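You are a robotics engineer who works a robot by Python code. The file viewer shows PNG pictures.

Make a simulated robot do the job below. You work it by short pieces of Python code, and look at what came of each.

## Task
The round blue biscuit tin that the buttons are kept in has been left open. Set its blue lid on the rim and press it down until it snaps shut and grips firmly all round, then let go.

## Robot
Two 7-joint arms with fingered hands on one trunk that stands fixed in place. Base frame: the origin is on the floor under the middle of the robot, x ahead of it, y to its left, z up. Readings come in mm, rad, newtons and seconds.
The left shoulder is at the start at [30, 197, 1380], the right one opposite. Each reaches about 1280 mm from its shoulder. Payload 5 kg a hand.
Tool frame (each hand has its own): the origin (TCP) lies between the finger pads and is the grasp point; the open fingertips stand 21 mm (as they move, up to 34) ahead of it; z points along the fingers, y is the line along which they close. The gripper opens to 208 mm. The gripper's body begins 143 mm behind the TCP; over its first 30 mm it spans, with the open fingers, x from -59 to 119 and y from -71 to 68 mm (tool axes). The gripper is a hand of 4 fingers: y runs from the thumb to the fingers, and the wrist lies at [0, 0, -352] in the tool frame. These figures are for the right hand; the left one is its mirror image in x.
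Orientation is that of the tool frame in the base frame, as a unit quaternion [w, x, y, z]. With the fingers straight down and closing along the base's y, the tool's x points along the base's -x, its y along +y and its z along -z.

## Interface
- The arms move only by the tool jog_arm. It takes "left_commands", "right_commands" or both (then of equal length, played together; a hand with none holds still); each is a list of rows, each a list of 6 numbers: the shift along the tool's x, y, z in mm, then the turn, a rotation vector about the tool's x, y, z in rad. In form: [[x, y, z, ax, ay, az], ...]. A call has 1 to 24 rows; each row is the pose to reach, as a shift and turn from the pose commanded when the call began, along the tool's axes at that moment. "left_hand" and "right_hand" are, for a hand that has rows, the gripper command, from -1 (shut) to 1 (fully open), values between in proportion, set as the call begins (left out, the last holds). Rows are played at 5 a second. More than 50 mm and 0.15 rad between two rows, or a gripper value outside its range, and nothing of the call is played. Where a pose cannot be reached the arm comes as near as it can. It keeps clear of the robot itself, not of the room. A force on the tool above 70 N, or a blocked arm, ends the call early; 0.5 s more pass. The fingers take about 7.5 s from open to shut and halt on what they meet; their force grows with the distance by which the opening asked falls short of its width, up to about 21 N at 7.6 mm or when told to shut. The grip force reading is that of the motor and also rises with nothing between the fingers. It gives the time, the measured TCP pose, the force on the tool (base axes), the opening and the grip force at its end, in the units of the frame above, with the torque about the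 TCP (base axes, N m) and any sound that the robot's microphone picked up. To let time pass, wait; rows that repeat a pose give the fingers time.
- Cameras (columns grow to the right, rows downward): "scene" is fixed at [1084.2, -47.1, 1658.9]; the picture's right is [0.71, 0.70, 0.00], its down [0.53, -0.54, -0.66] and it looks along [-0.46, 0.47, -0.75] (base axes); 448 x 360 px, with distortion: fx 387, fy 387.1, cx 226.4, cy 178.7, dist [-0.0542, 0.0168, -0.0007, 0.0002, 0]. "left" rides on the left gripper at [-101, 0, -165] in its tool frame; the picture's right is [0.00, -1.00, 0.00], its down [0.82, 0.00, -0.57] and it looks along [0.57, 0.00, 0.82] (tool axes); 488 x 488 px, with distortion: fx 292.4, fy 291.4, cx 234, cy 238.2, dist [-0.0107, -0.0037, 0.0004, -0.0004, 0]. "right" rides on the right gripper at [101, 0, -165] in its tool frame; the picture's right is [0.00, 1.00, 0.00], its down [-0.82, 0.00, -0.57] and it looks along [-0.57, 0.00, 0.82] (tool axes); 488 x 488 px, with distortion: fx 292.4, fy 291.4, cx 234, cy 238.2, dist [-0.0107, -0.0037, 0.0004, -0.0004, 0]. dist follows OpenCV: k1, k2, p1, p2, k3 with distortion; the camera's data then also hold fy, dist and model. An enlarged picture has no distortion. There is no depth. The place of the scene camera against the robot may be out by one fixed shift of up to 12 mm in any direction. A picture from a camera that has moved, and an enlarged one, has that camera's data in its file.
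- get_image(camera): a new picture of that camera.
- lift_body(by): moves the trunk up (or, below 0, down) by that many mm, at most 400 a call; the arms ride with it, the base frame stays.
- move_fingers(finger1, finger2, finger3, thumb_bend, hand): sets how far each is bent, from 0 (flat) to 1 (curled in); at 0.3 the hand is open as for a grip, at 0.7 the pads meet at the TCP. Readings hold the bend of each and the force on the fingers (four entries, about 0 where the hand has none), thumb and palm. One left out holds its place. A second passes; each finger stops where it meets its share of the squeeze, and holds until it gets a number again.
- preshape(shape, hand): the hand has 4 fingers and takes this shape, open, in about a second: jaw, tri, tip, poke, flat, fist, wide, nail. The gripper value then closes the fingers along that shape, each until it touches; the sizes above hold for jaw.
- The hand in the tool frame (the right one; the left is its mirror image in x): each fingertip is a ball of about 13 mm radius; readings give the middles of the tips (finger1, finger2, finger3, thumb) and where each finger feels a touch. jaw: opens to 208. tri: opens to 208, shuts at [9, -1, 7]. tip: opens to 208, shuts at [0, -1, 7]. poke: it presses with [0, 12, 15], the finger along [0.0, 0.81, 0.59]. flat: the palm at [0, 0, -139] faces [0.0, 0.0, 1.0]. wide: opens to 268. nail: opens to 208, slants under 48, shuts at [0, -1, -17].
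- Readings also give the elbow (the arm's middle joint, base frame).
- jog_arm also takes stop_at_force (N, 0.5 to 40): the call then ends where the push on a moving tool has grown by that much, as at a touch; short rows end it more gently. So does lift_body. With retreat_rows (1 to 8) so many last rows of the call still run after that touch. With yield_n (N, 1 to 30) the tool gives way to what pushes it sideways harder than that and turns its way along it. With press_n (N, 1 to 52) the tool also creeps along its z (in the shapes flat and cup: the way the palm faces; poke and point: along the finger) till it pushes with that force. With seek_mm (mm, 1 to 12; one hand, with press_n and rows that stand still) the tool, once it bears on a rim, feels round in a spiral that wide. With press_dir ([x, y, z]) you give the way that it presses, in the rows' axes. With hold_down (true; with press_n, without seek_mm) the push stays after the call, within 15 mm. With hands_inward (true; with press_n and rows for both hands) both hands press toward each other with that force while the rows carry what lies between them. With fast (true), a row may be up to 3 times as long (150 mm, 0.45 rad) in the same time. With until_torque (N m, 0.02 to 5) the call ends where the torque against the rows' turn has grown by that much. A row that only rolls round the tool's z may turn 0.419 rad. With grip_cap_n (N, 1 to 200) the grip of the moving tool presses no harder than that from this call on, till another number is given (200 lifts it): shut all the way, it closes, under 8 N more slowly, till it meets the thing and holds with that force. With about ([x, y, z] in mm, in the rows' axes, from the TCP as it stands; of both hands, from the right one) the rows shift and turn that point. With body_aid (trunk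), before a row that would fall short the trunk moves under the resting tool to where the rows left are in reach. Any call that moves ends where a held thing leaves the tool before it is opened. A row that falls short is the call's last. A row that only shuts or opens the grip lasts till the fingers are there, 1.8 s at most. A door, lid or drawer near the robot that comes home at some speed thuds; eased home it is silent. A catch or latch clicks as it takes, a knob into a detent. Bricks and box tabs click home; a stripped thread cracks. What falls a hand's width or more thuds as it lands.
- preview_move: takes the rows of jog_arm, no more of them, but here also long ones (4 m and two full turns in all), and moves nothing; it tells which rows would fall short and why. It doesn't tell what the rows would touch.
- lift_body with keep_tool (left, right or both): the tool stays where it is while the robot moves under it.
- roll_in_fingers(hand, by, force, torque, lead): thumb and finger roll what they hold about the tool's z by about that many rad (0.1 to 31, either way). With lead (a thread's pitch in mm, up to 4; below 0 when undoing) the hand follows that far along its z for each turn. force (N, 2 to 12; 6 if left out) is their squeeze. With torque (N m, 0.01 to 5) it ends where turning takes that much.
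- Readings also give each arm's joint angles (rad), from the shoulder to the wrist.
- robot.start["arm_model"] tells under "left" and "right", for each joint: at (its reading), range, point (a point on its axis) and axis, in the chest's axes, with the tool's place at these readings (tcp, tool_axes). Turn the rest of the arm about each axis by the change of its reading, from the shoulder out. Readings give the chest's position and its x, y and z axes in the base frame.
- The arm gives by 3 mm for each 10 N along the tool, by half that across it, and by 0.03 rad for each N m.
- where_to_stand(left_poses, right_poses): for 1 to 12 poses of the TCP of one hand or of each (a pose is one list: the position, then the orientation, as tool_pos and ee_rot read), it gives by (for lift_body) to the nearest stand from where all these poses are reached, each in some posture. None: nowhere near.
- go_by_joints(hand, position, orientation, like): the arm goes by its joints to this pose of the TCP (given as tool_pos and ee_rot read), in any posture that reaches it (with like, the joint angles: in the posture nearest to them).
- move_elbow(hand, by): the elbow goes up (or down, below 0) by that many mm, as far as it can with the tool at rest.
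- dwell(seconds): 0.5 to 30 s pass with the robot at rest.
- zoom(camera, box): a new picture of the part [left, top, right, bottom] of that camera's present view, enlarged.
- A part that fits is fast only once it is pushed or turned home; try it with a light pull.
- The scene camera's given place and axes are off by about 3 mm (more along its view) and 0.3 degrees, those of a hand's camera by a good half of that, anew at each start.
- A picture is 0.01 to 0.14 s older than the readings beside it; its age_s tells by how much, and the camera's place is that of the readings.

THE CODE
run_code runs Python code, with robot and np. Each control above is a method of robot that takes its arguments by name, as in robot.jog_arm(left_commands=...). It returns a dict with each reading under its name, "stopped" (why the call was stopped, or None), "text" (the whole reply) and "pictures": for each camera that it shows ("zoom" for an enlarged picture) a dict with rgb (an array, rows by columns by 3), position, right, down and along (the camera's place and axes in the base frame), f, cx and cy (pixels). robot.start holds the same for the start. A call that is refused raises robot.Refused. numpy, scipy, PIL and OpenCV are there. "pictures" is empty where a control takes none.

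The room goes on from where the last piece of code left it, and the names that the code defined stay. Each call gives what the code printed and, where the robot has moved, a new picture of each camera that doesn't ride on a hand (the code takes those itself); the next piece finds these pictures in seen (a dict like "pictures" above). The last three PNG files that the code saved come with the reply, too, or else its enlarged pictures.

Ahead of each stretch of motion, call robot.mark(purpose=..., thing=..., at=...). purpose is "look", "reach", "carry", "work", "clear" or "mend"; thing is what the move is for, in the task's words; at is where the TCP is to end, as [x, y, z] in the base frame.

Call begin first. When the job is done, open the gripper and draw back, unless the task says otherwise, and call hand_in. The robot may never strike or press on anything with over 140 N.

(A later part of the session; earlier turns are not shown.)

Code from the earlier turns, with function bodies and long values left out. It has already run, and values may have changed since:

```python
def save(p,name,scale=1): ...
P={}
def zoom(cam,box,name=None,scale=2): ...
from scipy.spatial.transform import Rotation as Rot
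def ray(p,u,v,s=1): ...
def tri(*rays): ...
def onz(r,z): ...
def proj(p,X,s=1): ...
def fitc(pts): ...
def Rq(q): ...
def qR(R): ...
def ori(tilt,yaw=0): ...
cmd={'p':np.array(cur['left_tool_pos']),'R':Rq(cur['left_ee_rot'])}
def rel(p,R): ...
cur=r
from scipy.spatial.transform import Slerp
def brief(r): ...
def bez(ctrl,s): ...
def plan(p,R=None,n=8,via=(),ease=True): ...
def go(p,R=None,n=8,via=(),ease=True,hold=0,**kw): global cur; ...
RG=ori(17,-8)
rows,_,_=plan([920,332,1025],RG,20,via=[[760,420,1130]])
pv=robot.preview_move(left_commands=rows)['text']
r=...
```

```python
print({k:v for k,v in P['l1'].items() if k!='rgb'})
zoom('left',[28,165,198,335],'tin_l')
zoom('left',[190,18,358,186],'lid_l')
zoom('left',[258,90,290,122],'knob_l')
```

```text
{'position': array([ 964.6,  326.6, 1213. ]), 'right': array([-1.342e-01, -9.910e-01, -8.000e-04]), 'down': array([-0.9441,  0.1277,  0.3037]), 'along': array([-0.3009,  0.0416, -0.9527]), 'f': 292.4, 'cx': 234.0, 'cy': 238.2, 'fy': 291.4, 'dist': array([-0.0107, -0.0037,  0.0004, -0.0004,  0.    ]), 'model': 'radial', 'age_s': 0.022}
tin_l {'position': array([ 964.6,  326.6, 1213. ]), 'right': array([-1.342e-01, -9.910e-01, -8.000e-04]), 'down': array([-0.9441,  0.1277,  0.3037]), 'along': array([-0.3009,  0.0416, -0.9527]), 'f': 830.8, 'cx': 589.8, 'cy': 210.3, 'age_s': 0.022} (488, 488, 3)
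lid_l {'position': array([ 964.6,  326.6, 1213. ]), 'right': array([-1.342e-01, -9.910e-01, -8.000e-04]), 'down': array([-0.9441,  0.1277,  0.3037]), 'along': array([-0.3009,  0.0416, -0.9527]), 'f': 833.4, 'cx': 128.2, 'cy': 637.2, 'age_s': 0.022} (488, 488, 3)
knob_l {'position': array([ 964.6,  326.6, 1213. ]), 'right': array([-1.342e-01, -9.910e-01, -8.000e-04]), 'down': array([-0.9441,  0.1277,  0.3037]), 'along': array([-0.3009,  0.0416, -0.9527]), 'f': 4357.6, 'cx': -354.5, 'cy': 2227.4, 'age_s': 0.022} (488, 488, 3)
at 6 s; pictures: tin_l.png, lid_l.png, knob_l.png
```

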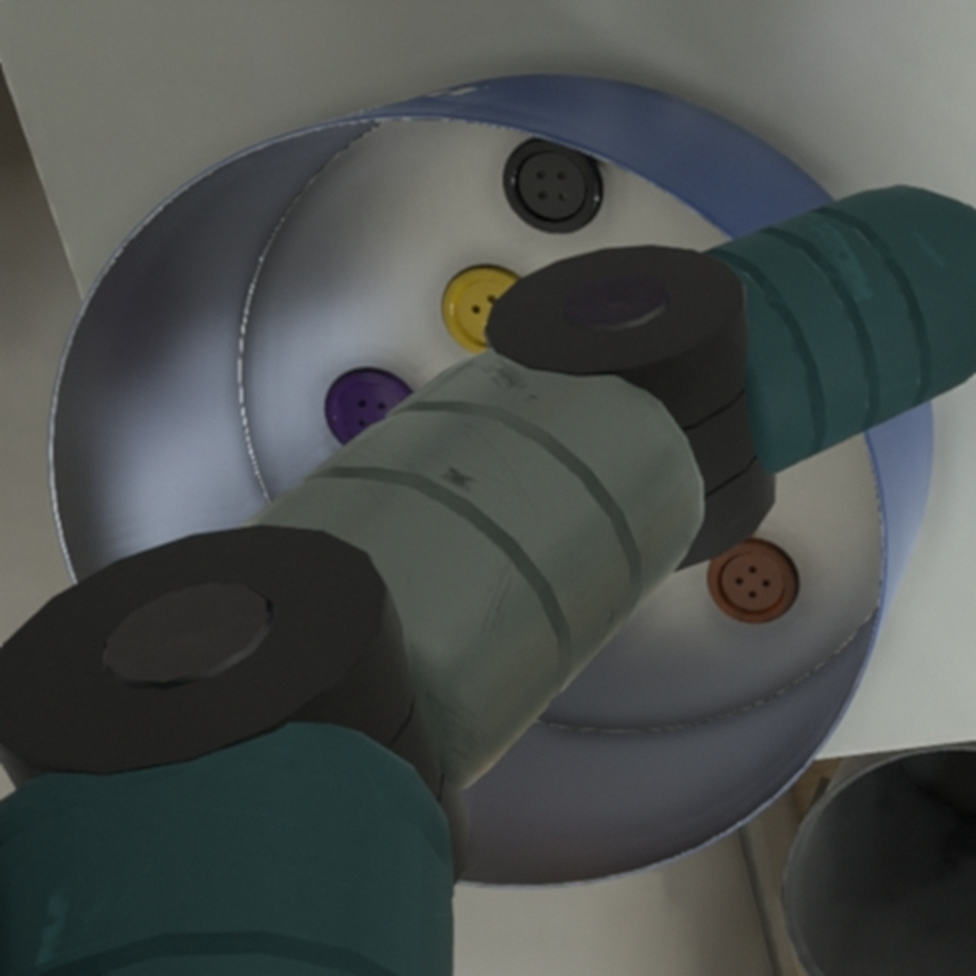

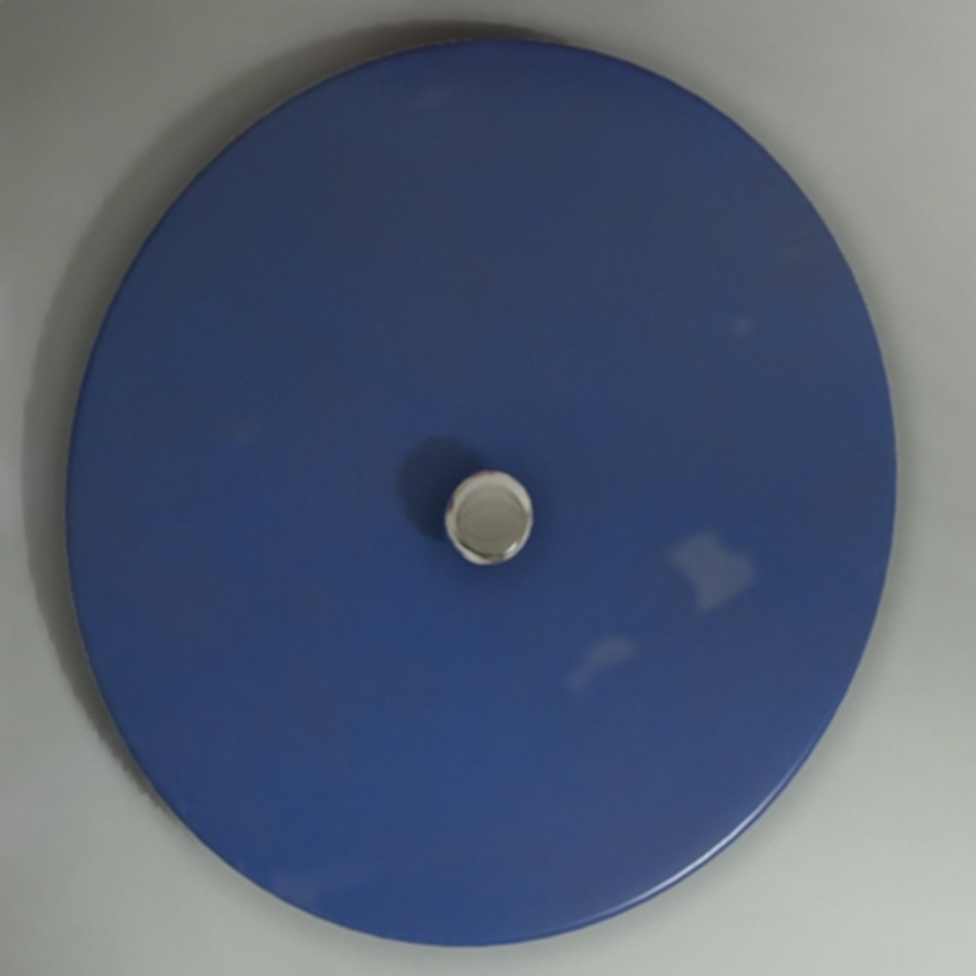

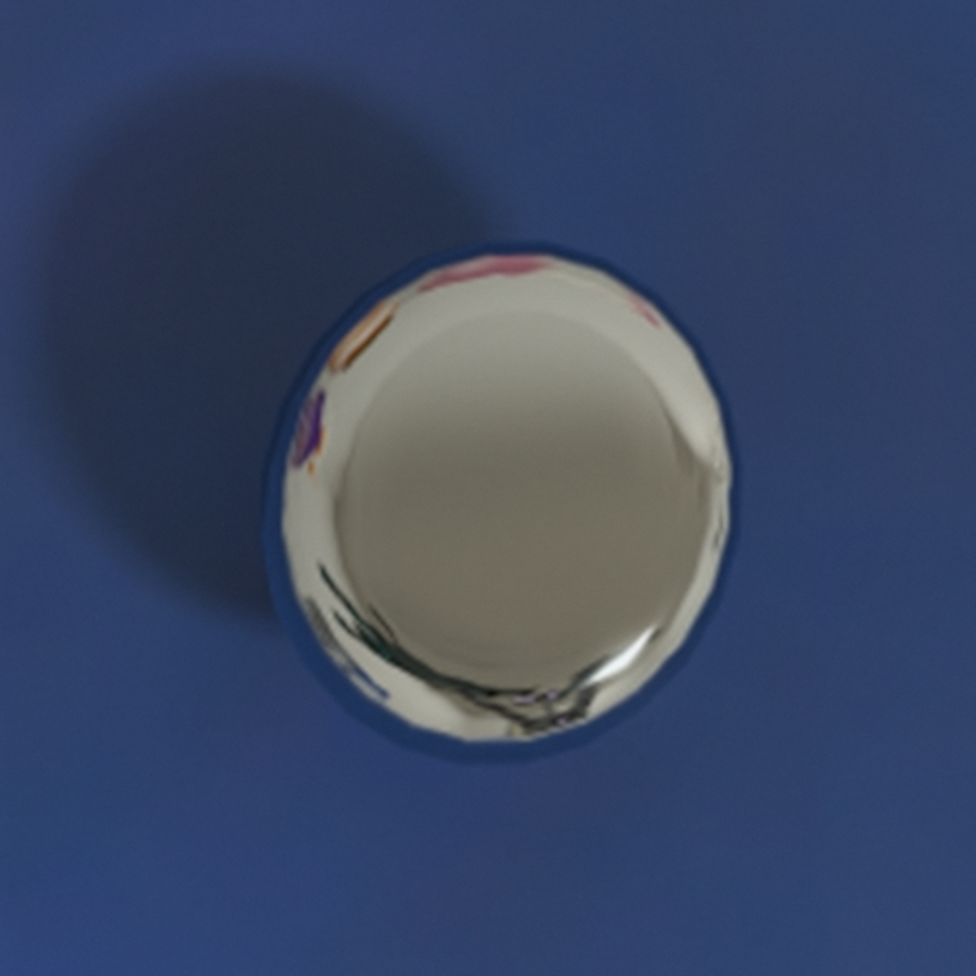

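```python
riml=[(72,575),(55,510),(53,420),(75,325),(120,250),(190,183),(270,141),(350,121),(420,118),(510,127),(610,160),(680,200),(720,230),(870,445),(882,520),(881,600),(858,680),(815,757),(745,820),(660,864),(560,884),(470,883)]
for z in [905,910,915]:
    print('rim',z,fitc([onz(ray(P['tin_l'],*q,2),z) for q in riml]))
botl=[(480,82),(550,74),(630,83),(700,106),(770,146),(830,197),(932,420),(930,480)]
for z in [840,845,850]:
    print('bot',z,fitc([onz(ray(P['tin_l'],*q,2),z) for q in botl]))
lidl=[(66,510),(92,345),(160,220),(260,118),(380,55),(490,38),(600,53),(720,112),(820,220),(878,345),(897,470),(878,610),(820,745),(720,855),(600,924),(470,947),(340,926),(220,855),(125,740),(80,630)]
for z in [855,860,865]:
    print('lid',z,fitc([onz(ray(P['lid_l'],*q,2),z) for q in lidl]))
kn=[(262,510),(290,385),(360,295),(440,250),(520,238),(610,260),(690,330),(738,440),(738,540),(695,660),(620,730),(500,766),(400,740),(310,665)]
for z in [868,872,876]:
    print('knob',z,fitc([onz(ray(P['knob_l'],*q,2),z) for q in kn]))
print('knob l-r',tri(ray(P['knob_l'],516,493,2),ray(P['knob_r'],506,530,2)))
print('knob l-s',tri(ray(P['knob_l'],516,493,2),ray(P['knob_s'],428,324,2)))
print('mark l-r',tri(ray(P['lid_l'],743,325,2),ray(P['lid_r'],228,616,2)))
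print('mark l-s',tri(ray(P['lid_l'],743,325,2),ray(P['lid_s'],397,651,2)))
print('button',tri(ray(P['tin_l'],752,582,2),ray(P['tin_s'],234,407,2)),tri(ray(P['tin_l'],370,414,2),ray(P['tin_s'],547,352,2)))
for z in [850,900,950]:
    print('bottle',z,[onz(ray(P['l1'],*q,2),z).round() for q in [(195,113),(280,40),(100,75)]])
```

```text
rim 905 (array([863.5, 482.8,  81.8]), 0.25)
rim 910 (array([865.1, 480.2,  80.5]), 0.24)
rim 915 (array([866.8, 477.7,  79.1]), 0.24)
bot 840 (array([864.7, 481.4,  81.2]), 0.11)
bot 845 (array([866. , 479.3,  80.1]), 0.11)
bot 850 (array([867.4, 477.2,  79. ]), 0.11)
lid 855 (array([999. , 277.9,  81.7]), 0.25)
lid 860 (array([998.5, 278.5,  80.6]), 0.25)
lid 865 (array([998. , 279.2,  79.5]), 0.25)
knob 868 (array([998.9, 277.9,   8.8]), 0.08)
knob 872 (array([998.5, 278.4,   8.7]), 0.08)
knob 876 (array([998.1, 279. ,   8.6]), 0.07)
knob l-r (array([999.2, 277.6, 874.5]), [0.9, 0.9])
knob l-s (array([999.1, 279.5, 880.6]), [1.2, 1.2])
mark l-r (array([1026.7,  226.3,  861.4]), [0.4, 0.4])
mark l-s (array([1026.5,  228.6,  866.9]), [1.1, 1.1])
button (array([828.1, 444.2, 862.6]), [0.6, 0.6]) (array([881.3, 514.4, 871.4]), [0.4, 0.4])
bottle 850 [array([1078.,  463.,  850.]), array([1105.,  409.,  850.]), array([1103.,  509.,  850.])]
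bottle 900 [array([1062.,  444.,  900.]), array([1086.,  397.,  900.]), array([1084.,  484.,  900.])]
bottle 950 [array([1047.,  425.,  950.]), array([1066.,  386.,  950.]), array([1065.,  459.,  950.])]
at 6 s; pictures: none, as the robot has not moved
```

```python
zoom('scene',[262,205,342,270],'tips_s')
zoom('left',[140,160,330,290],'tips_l')
zoom('scene',[5,255,75,311],'tips_r')
```

```text
tips_s {'position': array([1084.2,  -47.1, 1658.9]), 'right': array([0.7126, 0.7015, 0.    ]), 'down': array([ 0.5278, -0.5362, -0.6587]), 'along': array([-0.4621,  0.4694, -0.7524]), 'f': 2111.6, 'cx': -191.2, 'cy': -143.9, 'age_s': 0.088} (358, 448, 3)
tips_l {'position': array([ 964.6,  326.6, 1213. ]), 'right': array([-1.342e-01, -9.910e-01, -8.000e-04]), 'down': array([-0.9441,  0.1277,  0.3037]), 'along': array([-0.3009,  0.0416, -0.9527]), 'f': 749.3, 'cx': 241.3, 'cy': 278.0, 'age_s': 0.022} (488, 488, 3)
tips_r {'position': array([1084.2,  -47.1, 1658.9]), 'right': array([0.7126, 0.7015, 0.    ]), 'down': array([ 0.5278, -0.5362, -0.6587]), 'along': array([-0.4621,  0.4694, -0.7524]), 'f': 2358.3, 'cx': 1380.3, 'cy': -468.5, 'age_s': 0.088} (358, 448, 3)
at 6 s; pictures: tips_s.png, tips_l.png, tips_r.png
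```

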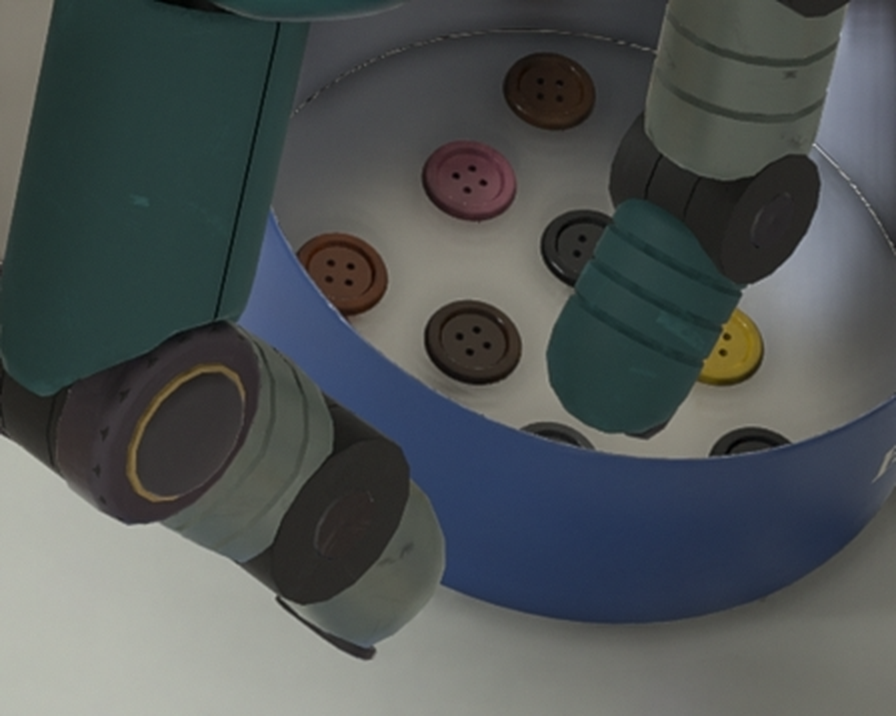

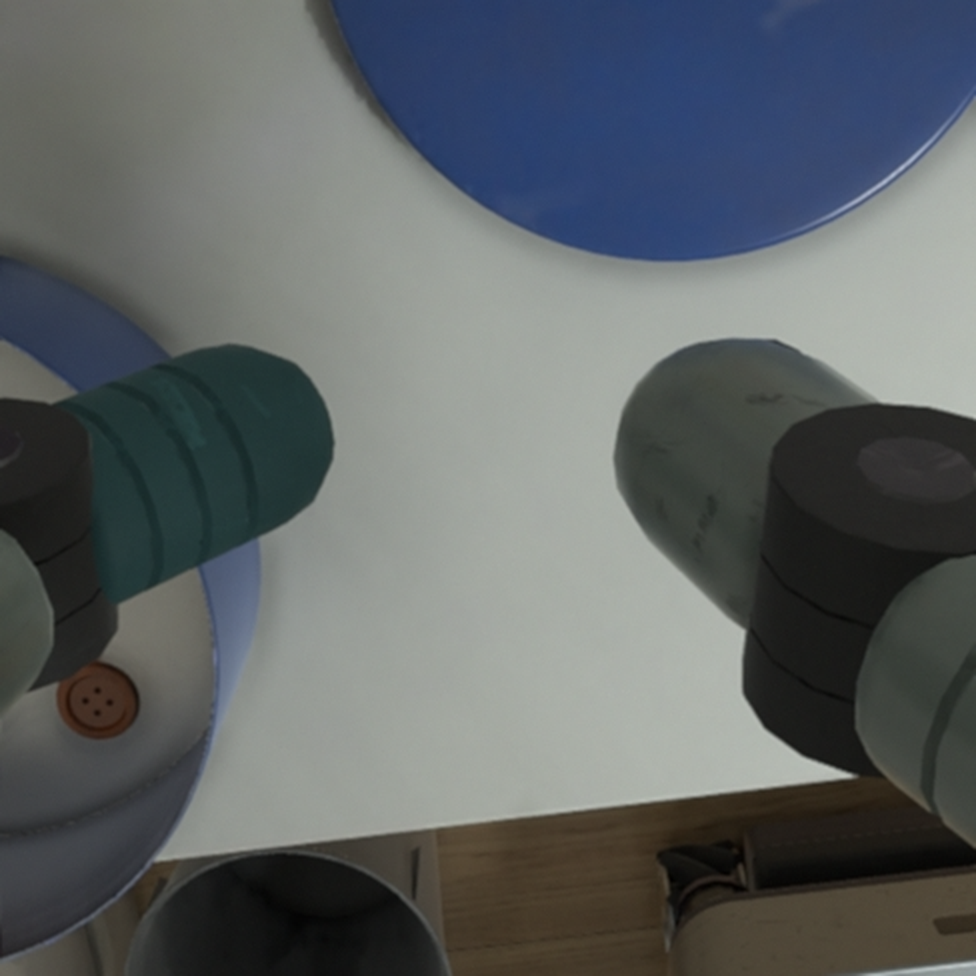

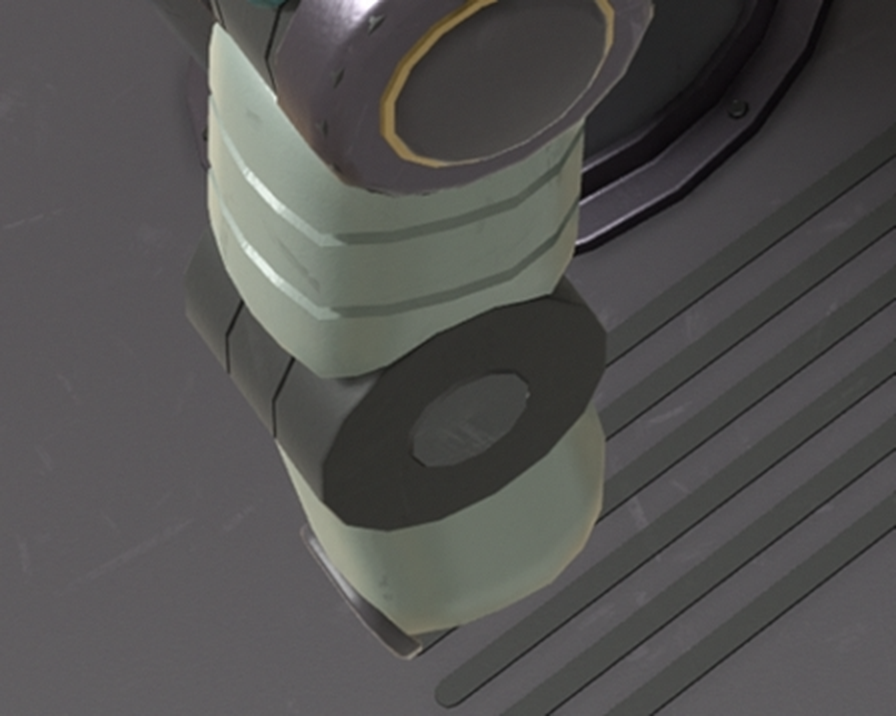

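```python
Rt=Rq(cur['left_ee_rot']);pt=np.array(cur['left_tool_pos'])
def ontool(r,x=0,off=np.zeros(3)):
    o,d=r;o=Rt.inv().apply(o+off-pt);d=Rt.inv().apply(d)
    return (o+d*(x-o[0])/d[0]).round(1)
for t in cur['left_fingertips'][1::2]:
    X=pt+Rt.apply(t);print(t,proj(P['tips_s'],X,2),proj(P['tips_l'],X,2))
for n,q in [('nail tip',(371,655)),('nail root',(279,598)),('thumb ball c',(372,572)),('finger ball c',(618,360)),('finger nail',(650,433)),('thumb knuckle',(325,510)),('finger knuckle',(710,190))]:
    print(n,ontool(ray(P['tips_s'],*q,2)))
o,d=ray(P['tips_s'],372,572,2);print(Rt.inv().apply(d), 'px/mm',2*2111.6/((pt-o)@P['tips_s']['along']))
for n,q in [('finger front',(333,440)),('thumb front',(615,455)),('finger c',(238,440)),('thumb c',(728,450))]:
    print(n,ontool(ray(P['tips_l'],*q,2)))
```

```text
[0.4, 30.8, 8.6] [[593.20129854 369.31757947]] [[251.18248502 444.96047303]]
[-0.3, -33.8, 5.3] [[329.96757483 554.25189829]] [[739.96675312 455.52276951]]
nail tip [  0.  -27.2  36.2]
nail root [  0.  -45.7   7.1]
thumb ball c [  0.  -24.9  16.9]
finger ball c [ 0.  36.5 10.2]
finger nail [ 0.  43.3 33.6]
thumb knuckle [  0.  -33.5  -5.1]
finger knuckle [  0.   61.4 -13.8]
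[0.52149043 0.43293986 0.7352624 ] px/mm 5.769904877314308
finger front [ 0.  20.   9.3]
thumb front [  0.  -17.4   5.8]
finger c [ 0.  32.6  9.2]
thumb c [  0.  -32.5   7.2]
at 6 s; pictures: none, as the robot has not moved
```

```python
cmd['p']=np.array(cur['left_tool_pos'])
RG=ori(17,-7)
robot.mark(purpose='reach',thing='blue lid',at=[996,277,883])
r=go([995.8,277.1,903],RG,9,via=[[992,280,985]],left_hand=-0.71)
P['l2']=robot.get_image(camera='left')['pictures']['left'];save(P['l2'],'l2.png',2)
zoom('left',[180,165,290,275],'g1')
zoom('scene',[268,170,448,340],'s1')
```

```text
stopped None
t 8.4
left_tool_pos [998.4, 275.8, 902.2]
left_ee_rot [0.148, 0.06, 0.987, -0.01]
left_ft_force [-0.5, 0.4, -0.5]
left_ft_torque [0.0, -0.01, 0.03]
left_opening 28.7
left_gripper_force 0.1
left_finger forces [0.0, 0.0, 0.0, 0.1, 0.0, 0.0]
left_fingertips [[-36.5, 164.6, -20.4], [0.1, 26.4, 8.3], [37.2, 165.3, -19.6], [0.1, -32.1, 6.3]]
left_joint angles [0.119, 1.272, -0.079, 0.85, -0.284, 0.693, 1.456]
left_elbow [495.8, 286.7, 1453.9]
chest position [7.3, 2.6, 1378.1]
>> left joints allow a turn about the tool's z of: [4.712, -1.745]
g1 {'position': array([1045.2,  270.4, 1090.7]), 'right': array([-0.1181, -0.993 ,  0.0019]), 'down': array([-0.9459,  0.1131,  0.3042]), 'along': array([-0.3022,  0.0341, -0.9527]), 'f': 1290.6, 'cx': 239.3, 'cy': 324.7, 'age_s': 0.031} (488, 488, 3)
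s1 {'position': array([1084.2,  -47.1, 1658.9]), 'right': array([0.7126, 0.7015, 0.    ]), 'down': array([ 0.5278, -0.5362, -0.6587]), 'along': array([-0.4621,  0.4694, -0.7524]), 'f': 796.5, 'cx': -37.4, 'cy': 17.9, 'age_s': 0.098} (358, 448, 3)
at 8 s; pictures: scene, l2.png, g1.png, s1.png
```

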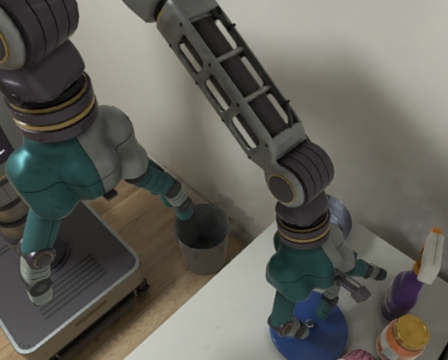

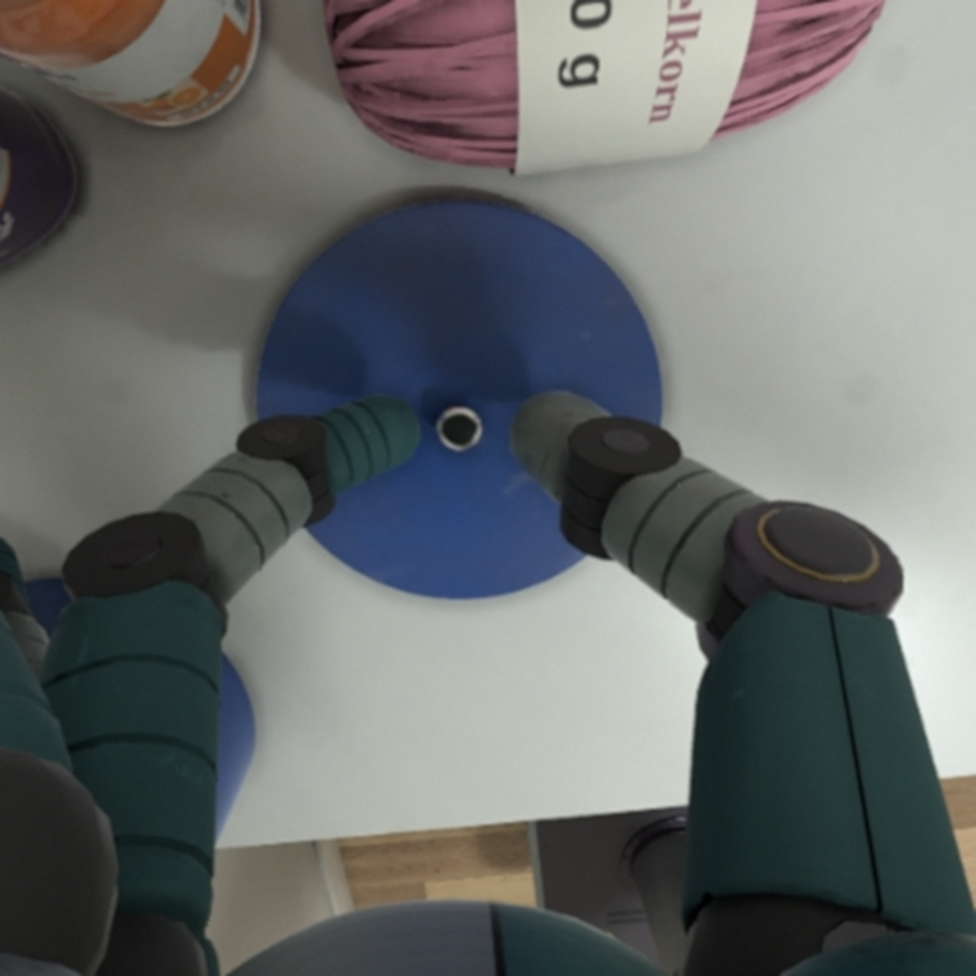

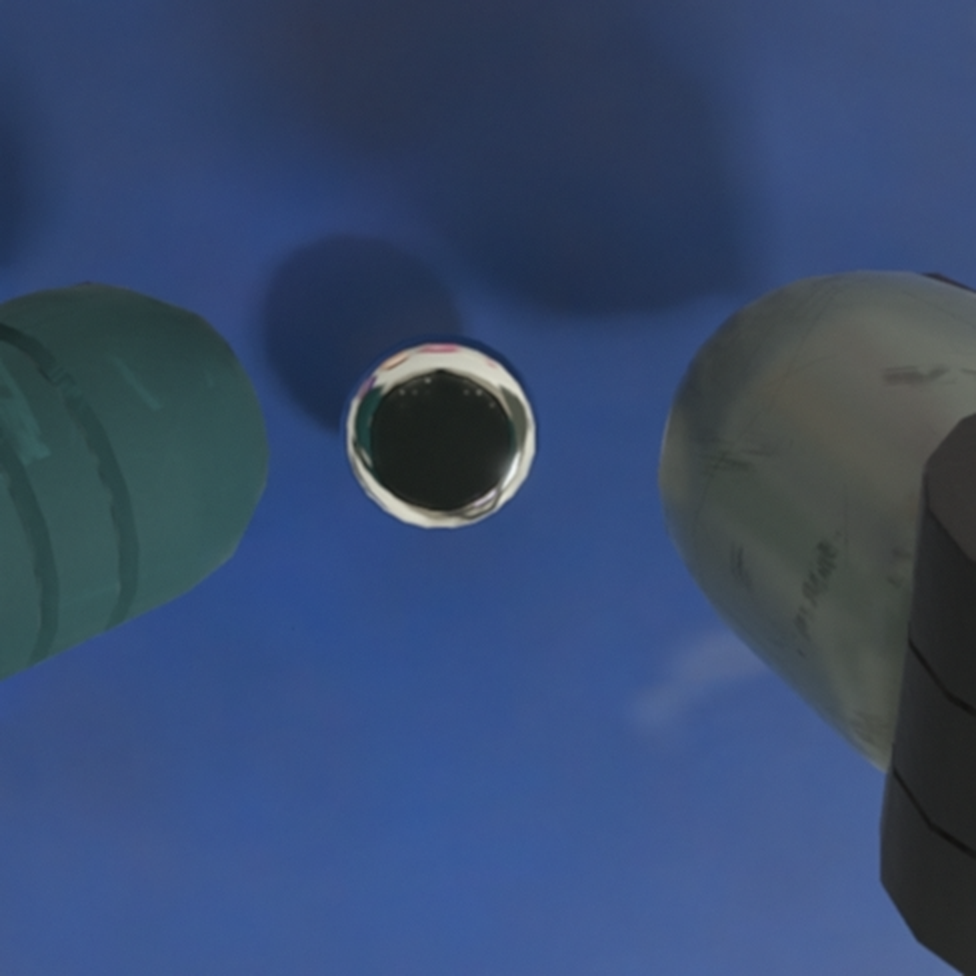

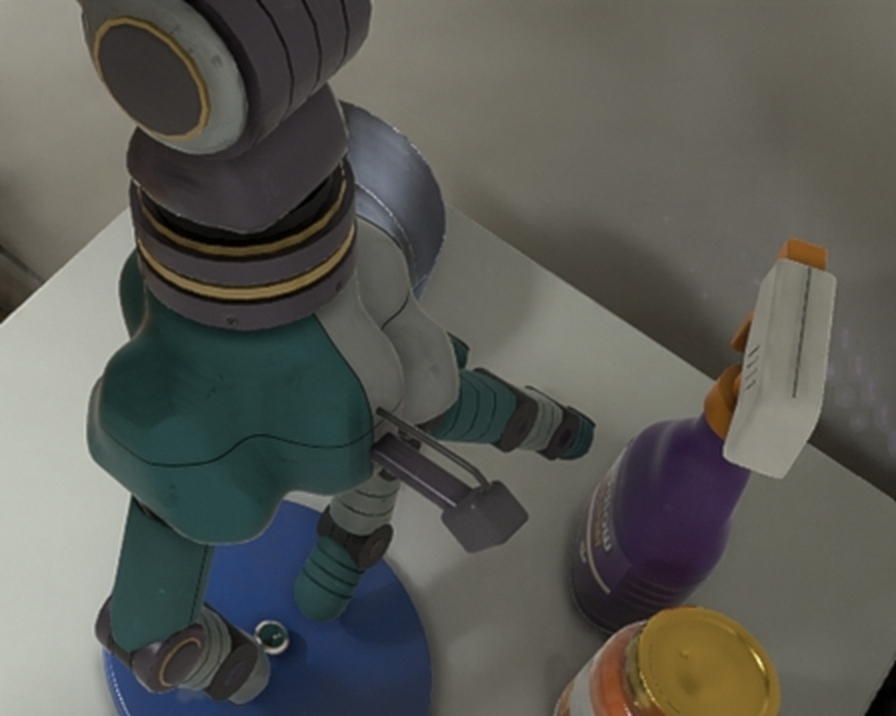

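```python
def now():
    global cur
    r=robot.get_image(camera='left');cur=r
    Rt=Rq(r['left_ee_rot']);pt=np.array(r['left_tool_pos'])
    print(pt,r['left_ee_rot'],'cam in tool',Rt.inv().apply(r['pictures']['left']['position']-pt).round(1),r['left_ft_force'],r['left_opening'],r['left_fingertips'][1::2],r['left_finger forces'])
    return r,Rt,pt
r,Rt,pt=now()
print('knob l1-l2',tri(ray(P['knob_l'],516,493,2),ray(P['g1'],442,439,2)))
for z in [872,875]: print(onz(ray(P['g1'],442,436,2),z).round(1))
for n,q in [('finger front',(269,448)),('thumb front',(660,462))]:
    t=ontool(ray(P['g1'],*q,2)); print(n,t,(pt+Rt.apply(t)).round(1), onz(ray(P['g1'],*q,2),pt[2]-7).round(1))
ll=[(258,390),(275,310),(330,245),(400,209),(465,202),(540,217),(610,270),(650,335),(662,400),(570,568),(520,591),(460,599),(400,590),(340,561),(305,530)]
for z in [855,860,865]: print(z,fitc([onz(ray(P['l2'],*q,2),z) for q in ll]))
```

```text
Traceback (most recent call last):
  File "code15", line 8, in <module>
    r,Rt,pt=now()
            ~~~^^
  File "code15", line 5, in now
    Rt=Rq(r['left_ee_rot']);pt=np.array(r['left_tool_pos'])
          ~^^^^^^^^^^^^^^^
KeyError: 'left_ee_rot'
at 8 s; pictures: none, as the robot has not moved
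```

```python
print(cur.keys(),cur['text'])
print({k:v for k,v in cur['pictures']['left'].items() if k!='rgb'})
print('cam in tool at start',Rq(robot.start['left_ee_rot']).inv().apply(P['left']['position']-np.array(robot.start['left_tool_pos'])))
print('cam in tool l1',Rq([0.148,0.069,0.986,-0.01]).inv().apply(P['l1']['position']-np.array([916.3,333.4,1026.6])))
cur=r
Rt=Rq(cur['left_ee_rot']);pt=np.array(cur['left_tool_pos'])
print('cam in tool l2',Rt.inv().apply(P['l2']['position']-pt))
print('knob l1-l2',tri(ray(P['knob_l'],516,493,2),ray(P['g1'],442,439,2)))
for z in [872,875]: print(onz(ray(P['g1'],442,436,2),z).round(1))
for n,q in [('finger front',(269,448)),('thumb front',(660,462))]:
    t=ontool(ray(P['g1'],*q,2)); print(n,t,(pt+Rt.apply(t)).round(1), onz(ray(P['g1'],*q,2),pt[2]-7).round(1))
ll=[(258,390),(275,310),(330,245),(400,209),(465,202),(540,217),(610,270),(650,335),(662,400),(570,568),(520,591),(460,599),(400,590),(340,561),(305,530)]
for z in [855,860,865]: print(z,fitc([onz(ray(P['l2'],*q,2),z) for q in ll]))
```

```text
dict_keys(['stopped', 'text', 'taken', 'pictures']) taken
{'position': array([1045.2,  270.4, 1090.7]), 'right': array([-0.1181, -0.993 ,  0.0019]), 'down': array([-0.9459,  0.1131,  0.3042]), 'along': array([-0.3022,  0.0341, -0.9527]), 'f': 292.4, 'cx': 234.0, 'cy': 238.2, 'fy': 291.4, 'dist': array([-0.0107, -0.0037,  0.0004, -0.0004,  0.    ]), 'model': 'radial', 'age_s': 0.031}
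cam in tool at start [ -99.47259885    0.77259885 -163.8011452 ]
cam in tool l1 [-1.01343598e+02  1.19577041e-01 -1.63870531e+02]
cam in tool l2 [-1.00345424e+02 -5.05356716e-02 -1.66380417e+02]
knob l1-l2 (array([997.7, 279. , 881.8]), [0.3, 0.3])
[995.5 279.1 872. ]
[996.2 279.  875. ]
finger front [ 0.  15.9  5.3] [1001.9  291.4  897.1] [1001.4  291.6  895.2]
thumb front [  0.  -14.    3.4] [997.7 261.8 899. ] [996.7 261.6 895.2]
855 (array([995. , 279.8,  82.9]), 0.37)
860 (array([996.1, 279.6,  81.1]), 0.36)
865 (array([997.2, 279.4,  79.4]), 0.35)
at 8 s; pictures: none, as the robot has not moved
```

```python
cmd['p']=np.array([998.4,275.8,902.2]);cmd['R']=RG
tg=cmd['p']+[-3.3,2.0,0]
rows=[rel([tg[0]+1.3,tg[1]-0.8,899],RG)]+[rel([tg[0],tg[1],z],RG) for z in [895,891,888,886,884.5,883,881.5,880,878.5,877]]
robot.mark(purpose='reach',thing='blue lid',at=[995,278,883])
r=robot.jog_arm(left_commands=rows,stop_at_force=2.5);cur=r;brief(r)
zoom('left',[180,165,290,275],'g2')
zoom('scene',[268,295,348,360],'s2')
```

```text
stopped stopped in row 6 (left hand): the force on the tool changed by as much as was asked; the commanded pose now lies on the row's line, as far along as the tool got
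t 10.0
left_tool_pos [993.9, 279.3, 890.0]
left_ee_rot [0.148, 0.06, 0.987, -0.01]
left_ft_force [0.3, -0.2, 1.9]
left_ft_torque [-0.06, 0.02, 0.04]
left_opening 28.7
left_gripper_force 0.0
left_finger forces [0.1, 0.1, 0.0, 0.0, 1.2, 0.0]
left_fingertips [[-36.5, 164.6, -20.4], [0.1, 26.4, 8.3], [37.2, 165.3, -19.6], [-0.5, -29.3, 5.6]]
left_joint angles [0.127, 1.281, -0.08, 0.859, -0.283, 0.672, 1.45]
left_elbow [495.7, 286.7, 1450.4]
chest position [7.3, 2.6, 1378.1]
>> left joints allow a turn about the tool's z of: [4.712, -1.92]
>> stopped in row 6 (left hand): the force on the tool changed by as much as was asked; the commanded pose now lies on the row's line, as far along as the tool got
g2 {'position': array([1041.7,  274.3, 1076.3]), 'right': array([-0.1175, -0.9931,  0.0048]), 'down': array([-0.9459,  0.1134,  0.3042]), 'along': array([-0.3026,  0.0312, -0.9526]), 'f': 1290.6, 'cx': 239.3, 'cy': 324.7, 'age_s': 0.038} (488, 488, 3)
s2 {'position': array([1084.2,  -47.1, 1658.9]), 'right': array([0.7126, 0.7015, 0.    ]), 'down': array([ 0.5278, -0.5362, -0.6587]), 'along': array([-0.4621,  0.4694, -0.7524]), 'f': 2056.2, 'cx': -215.7, 'cy': -621.6, 'age_s': 0.105} (358, 448, 3)
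at 10 s; pictures: scene, g2.png, s2.png
```

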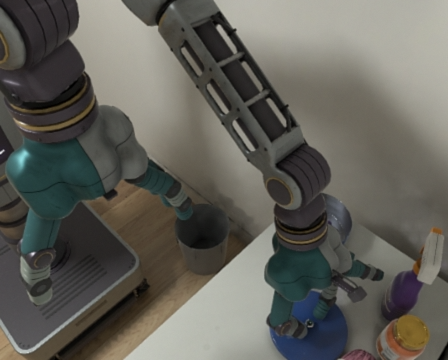

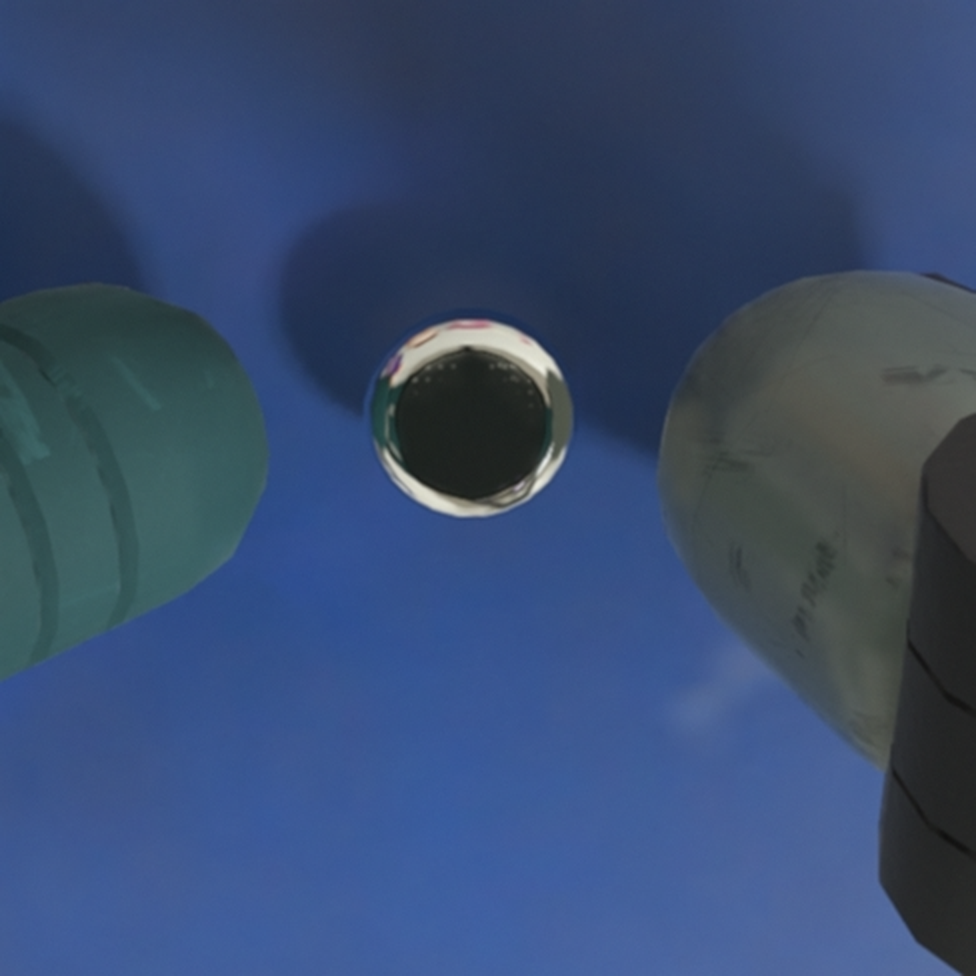

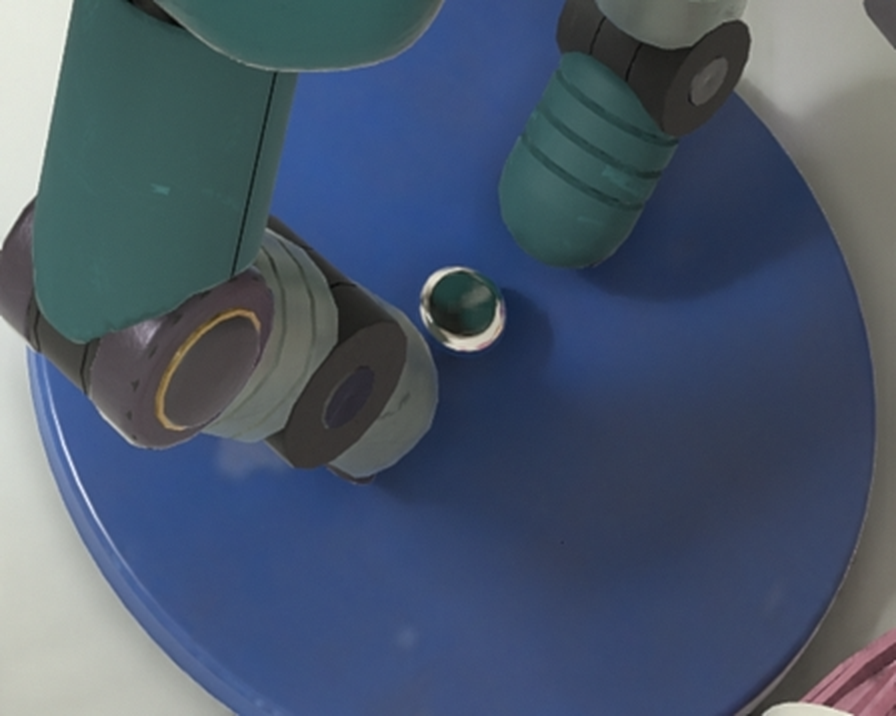

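```python
def d(dx,dy,dz,R=None):
    return rel(cmd['p']+np.array([dx,dy,dz],float),cmd['R'] if R is None else R)
cmd['p']=np.array([994.3,279.0,888.7])
rows=[d(2,-1,0.6),d(2,-1,0),d(2,-1,-1),d(2,-1,-1.5),d(2,-1,-1.5)]
robot.mark(purpose='reach',thing='blue lid',at=[996,278,887])
r=robot.jog_arm(left_commands=rows,left_hand=-1,grip_cap_n=7.5);cur=r;brief(r)
cmd['p']=cmd['p']+[2,-1,-1.5]
print([ (k,v) for k,v in r.items() if 'touch' in k])
zoom('left',[180,165,290,275],'g3')
zoom('scene',[268,295,348,360],'s3')
```

```text
stopped None
t 11.4
left_tool_pos [996.5, 276.7, 890.4]
left_ee_rot [0.148, 0.06, 0.987, -0.011]
left_ft_force [-0.2, -0.1, 3.1]
left_ft_torque [-0.04, 0.02, 0.02]
left_opening 4.4
left_gripper_force 5.1
left_finger forces [0.0, 2.2, 0.1, 0.0, 4.1, 0.0]
left_fingertips [[-37.2, 163.3, -19.0], [0.4, 18.4, 8.6], [36.7, 164.0, -19.8], [0.3, -15.2, 6.9]]
left_joint angles [0.127, 1.288, -0.079, 0.843, -0.281, 0.681, 1.447]
left_elbow [495.5, 288.3, 1444.6]
chest position [7.0, 2.4, 1378.1]
>> left joints allow a turn about the tool's z of: [4.712, -1.92]
[('left_touch', [None, [1.4, 9.7, 15.1], None, [6.2, -12.1, 20.4]])]
g3 {'position': array([1044. ,  273. , 1077.4]), 'right': array([-0.1184, -0.993 ,  0.0052]), 'down': array([-0.9463,  0.1144,  0.3026]), 'along': array([-0.3011,  0.0309, -0.9531]), 'f': 1290.6, 'cx': 239.3, 'cy': 324.7, 'age_s': 0.042} (488, 488, 3)
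s3 {'position': array([1084.2,  -47.1, 1658.9]), 'right': array([0.7126, 0.7015, 0.    ]), 'down': array([ 0.5278, -0.5362, -0.6587]), 'along': array([-0.4621,  0.4694, -0.7524]), 'f': 2056.2, 'cx': -215.7, 'cy': -621.6, 'age_s': 0.075} (358, 448, 3)
at 11 s; pictures: scene, g3.png, s3.png
```

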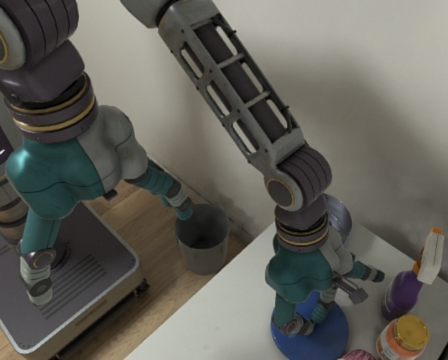

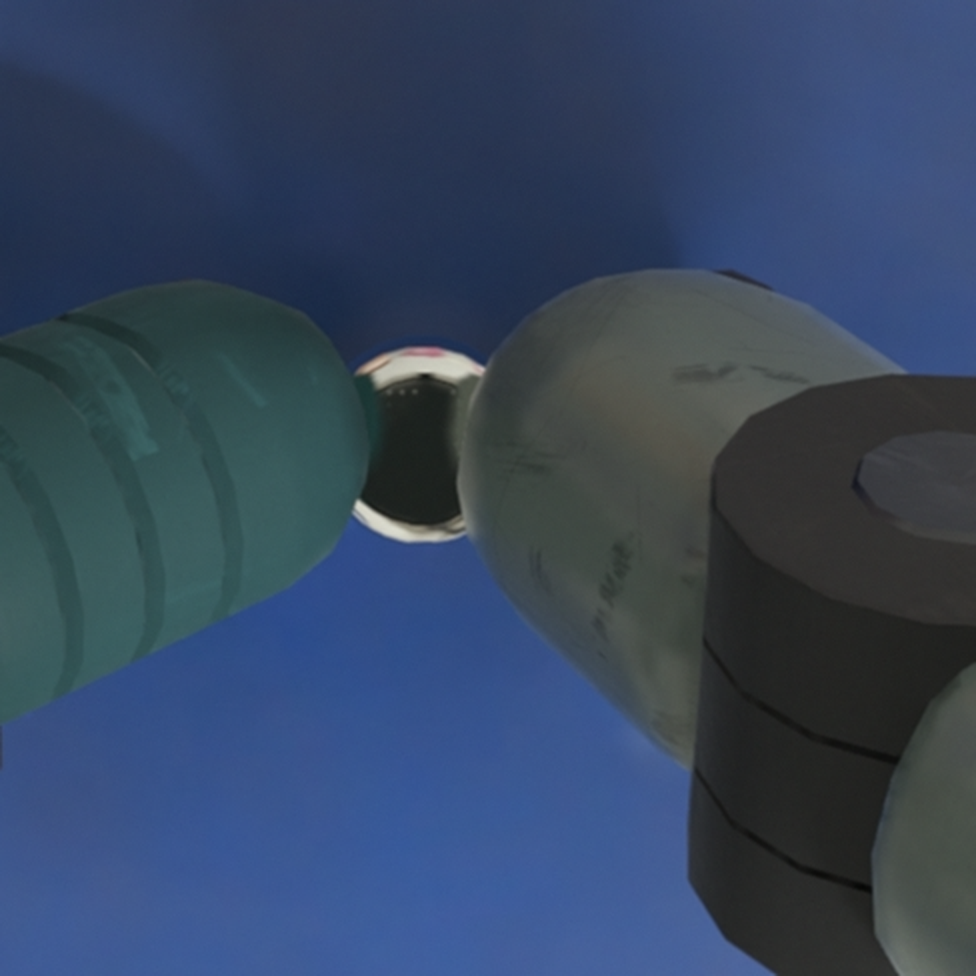

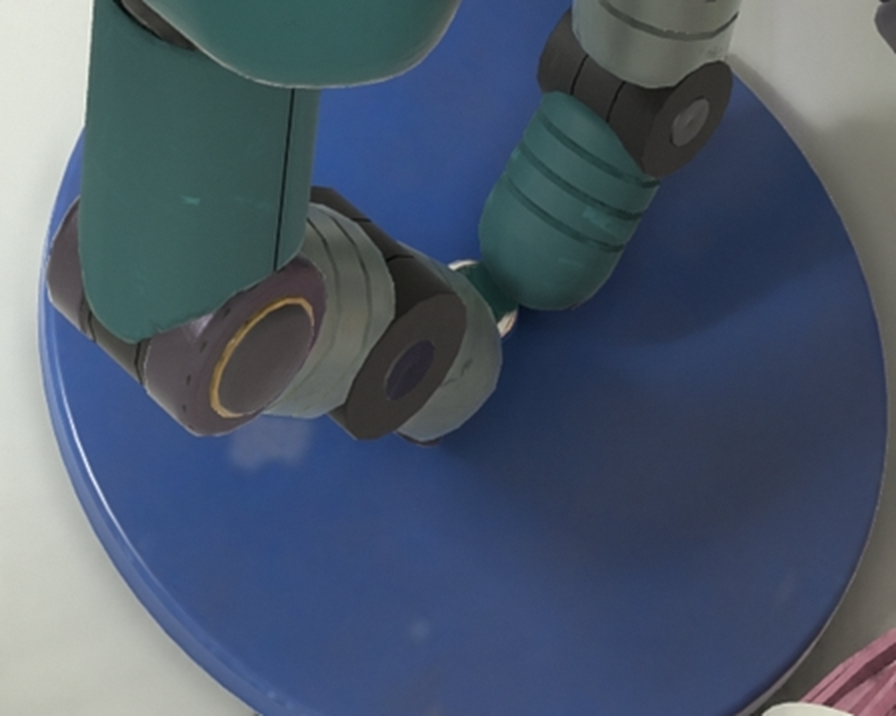

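```python
print([onz(ray(P['l2'],*q,2),850).round() for q in [(78,180),(50,235),(0,265)]])
cmd['p']=np.array([996.3,277.8,887.5])
RG=ori(13,-7)
robot.mark(purpose='mend',thing='blue lid',at=[998,279,910])
r=go([997,279,910],RG,4,left_hand=-0.7)
r=robot.preshape(shape='nail',hand='left');cur=r;brief(r)
```

```text
[array([1102.,  410.,  850.]), array([1085.,  427.,  850.]), array([1077.,  450.,  850.])]
stopped None
t 12.6
left_tool_pos [997.0, 278.8, 910.8]
left_ee_rot [0.116, 0.061, 0.991, -0.007]
left_ft_force [-0.2, -0.1, 1.0]
left_ft_torque [-0.01, 0.04, -0.01]
left_opening 31.3
left_gripper_force 0.2
left_finger forces [0.0, 0.1, 0.0, 0.0, 0.1, 0.0]
left_fingertips [[-37.2, 163.3, -19.0], [-0.3, 28.6, 8.4], [36.7, 164.0, -19.8], [-0.3, -30.6, 5.8]]
left_joint angles [0.115, 1.323, -0.08, 0.707, -0.272, 0.848, 1.436]
left_elbow [501.3, 276.3, 1432.1]
chest position [7.3, 2.6, 1378.1]
>> left joints allow a turn about the tool's z of: [4.538, -1.745]
stopped None
t 13.5
left_tool_pos [997.1, 278.8, 910.3]
left_ee_rot [0.116, 0.062, 0.991, -0.007]
left_ft_force [-0.1, 0.2, -0.2]
left_ft_torque [-0.03, -0.03, 0.02]
left_opening 195.5
left_gripper_force 0.0
left_finger forces [0.0, 0.0, 0.0, 0.0, 0.0, 0.0]
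left_fingertips [[-37.2, 163.3, -19.0], [-0.3, 115.1, 8.6], [36.7, 164.0, -19.8], [-0.5, -114.4, 7.6]]
left_joint angles [0.113, 1.323, -0.082, 0.709, -0.274, 0.846, 1.438]
left_elbow [501.3, 276.3, 1432.1]
chest position [7.0, 1.8, 1377.8]
at 14 s; pictures: scene
```

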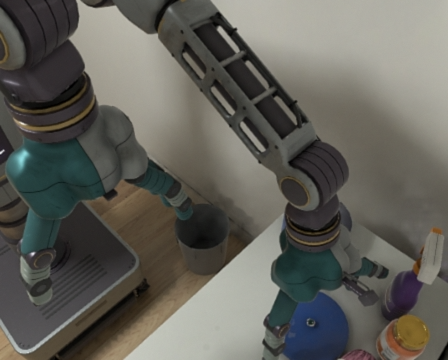

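```python
robot.mark(purpose='reach',thing='blue lid',at=[1002,279,865])
r=robot.jog_arm(left_commands=[[0,0,0,0,0,0]]*4,left_hand=-0.71);cur=r;brief(r)
zoom('left',[150,150,320,320],'g4')
zoom('scene',[268,295,348,360],'s4')
zoom('right',[270,180,400,310],'r4')
```

```text
stopped None
t 17.8
left_tool_pos [997.1, 278.8, 910.3]
left_ee_rot [0.116, 0.062, 0.991, -0.007]
left_ft_force [0.1, 0.8, 0.5]
left_ft_torque [-0.02, -0.01, -0.01]
left_opening 30.9
left_gripper_force 0.0
left_finger forces [0.0, 0.0, 0.0, 0.0, 0.0, 0.1]
left_fingertips [[-37.2, 161.2, -17.6], [0.2, 28.4, -16.0], [37.5, 161.3, -16.5], [-0.1, -31.3, -18.3]]
left_joint angles [0.113, 1.323, -0.082, 0.709, -0.274, 0.846, 1.438]
left_elbow [501.3, 276.3, 1432.1]
chest position [7.0, 1.8, 1377.8]
>> left joints allow a turn about the tool's z of: [4.538, -1.745]
g4 {'position': array([1057.1,  272.2, 1095.2]), 'right': array([-1.167e-01, -9.931e-01, -9.000e-04]), 'down': array([-0.9234,  0.1082,  0.3682]), 'along': array([-0.3656,  0.0438, -0.9297]), 'f': 834.6, 'cx': 240.9, 'cy': 253.2, 'age_s': 0.037} (488, 488, 3)
s4 {'position': array([1084.2,  -47.1, 1658.9]), 'right': array([0.7126, 0.7015, 0.    ]), 'down': array([ 0.5278, -0.5362, -0.6587]), 'along': array([-0.4621,  0.4694, -0.7524]), 'f': 2056.2, 'cx': -215.7, 'cy': -621.6, 'age_s': 0.07} (358, 448, 3)
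r4 {'position': array([ 633.3,   54.8, 1317.3]), 'right': array([ 5.3e-03,  1.0e+00, -4.0e-04]), 'down': array([ 0.8207, -0.0041,  0.5714]), 'along': array([ 0.5714, -0.0033, -0.8207]), 'f': 1088.0, 'cx': -133.5, 'cy': 218.5, 'age_s': 0.028} (488, 488, 3)
at 18 s; pictures: scene, g4.png, s4.png, r4.png
```

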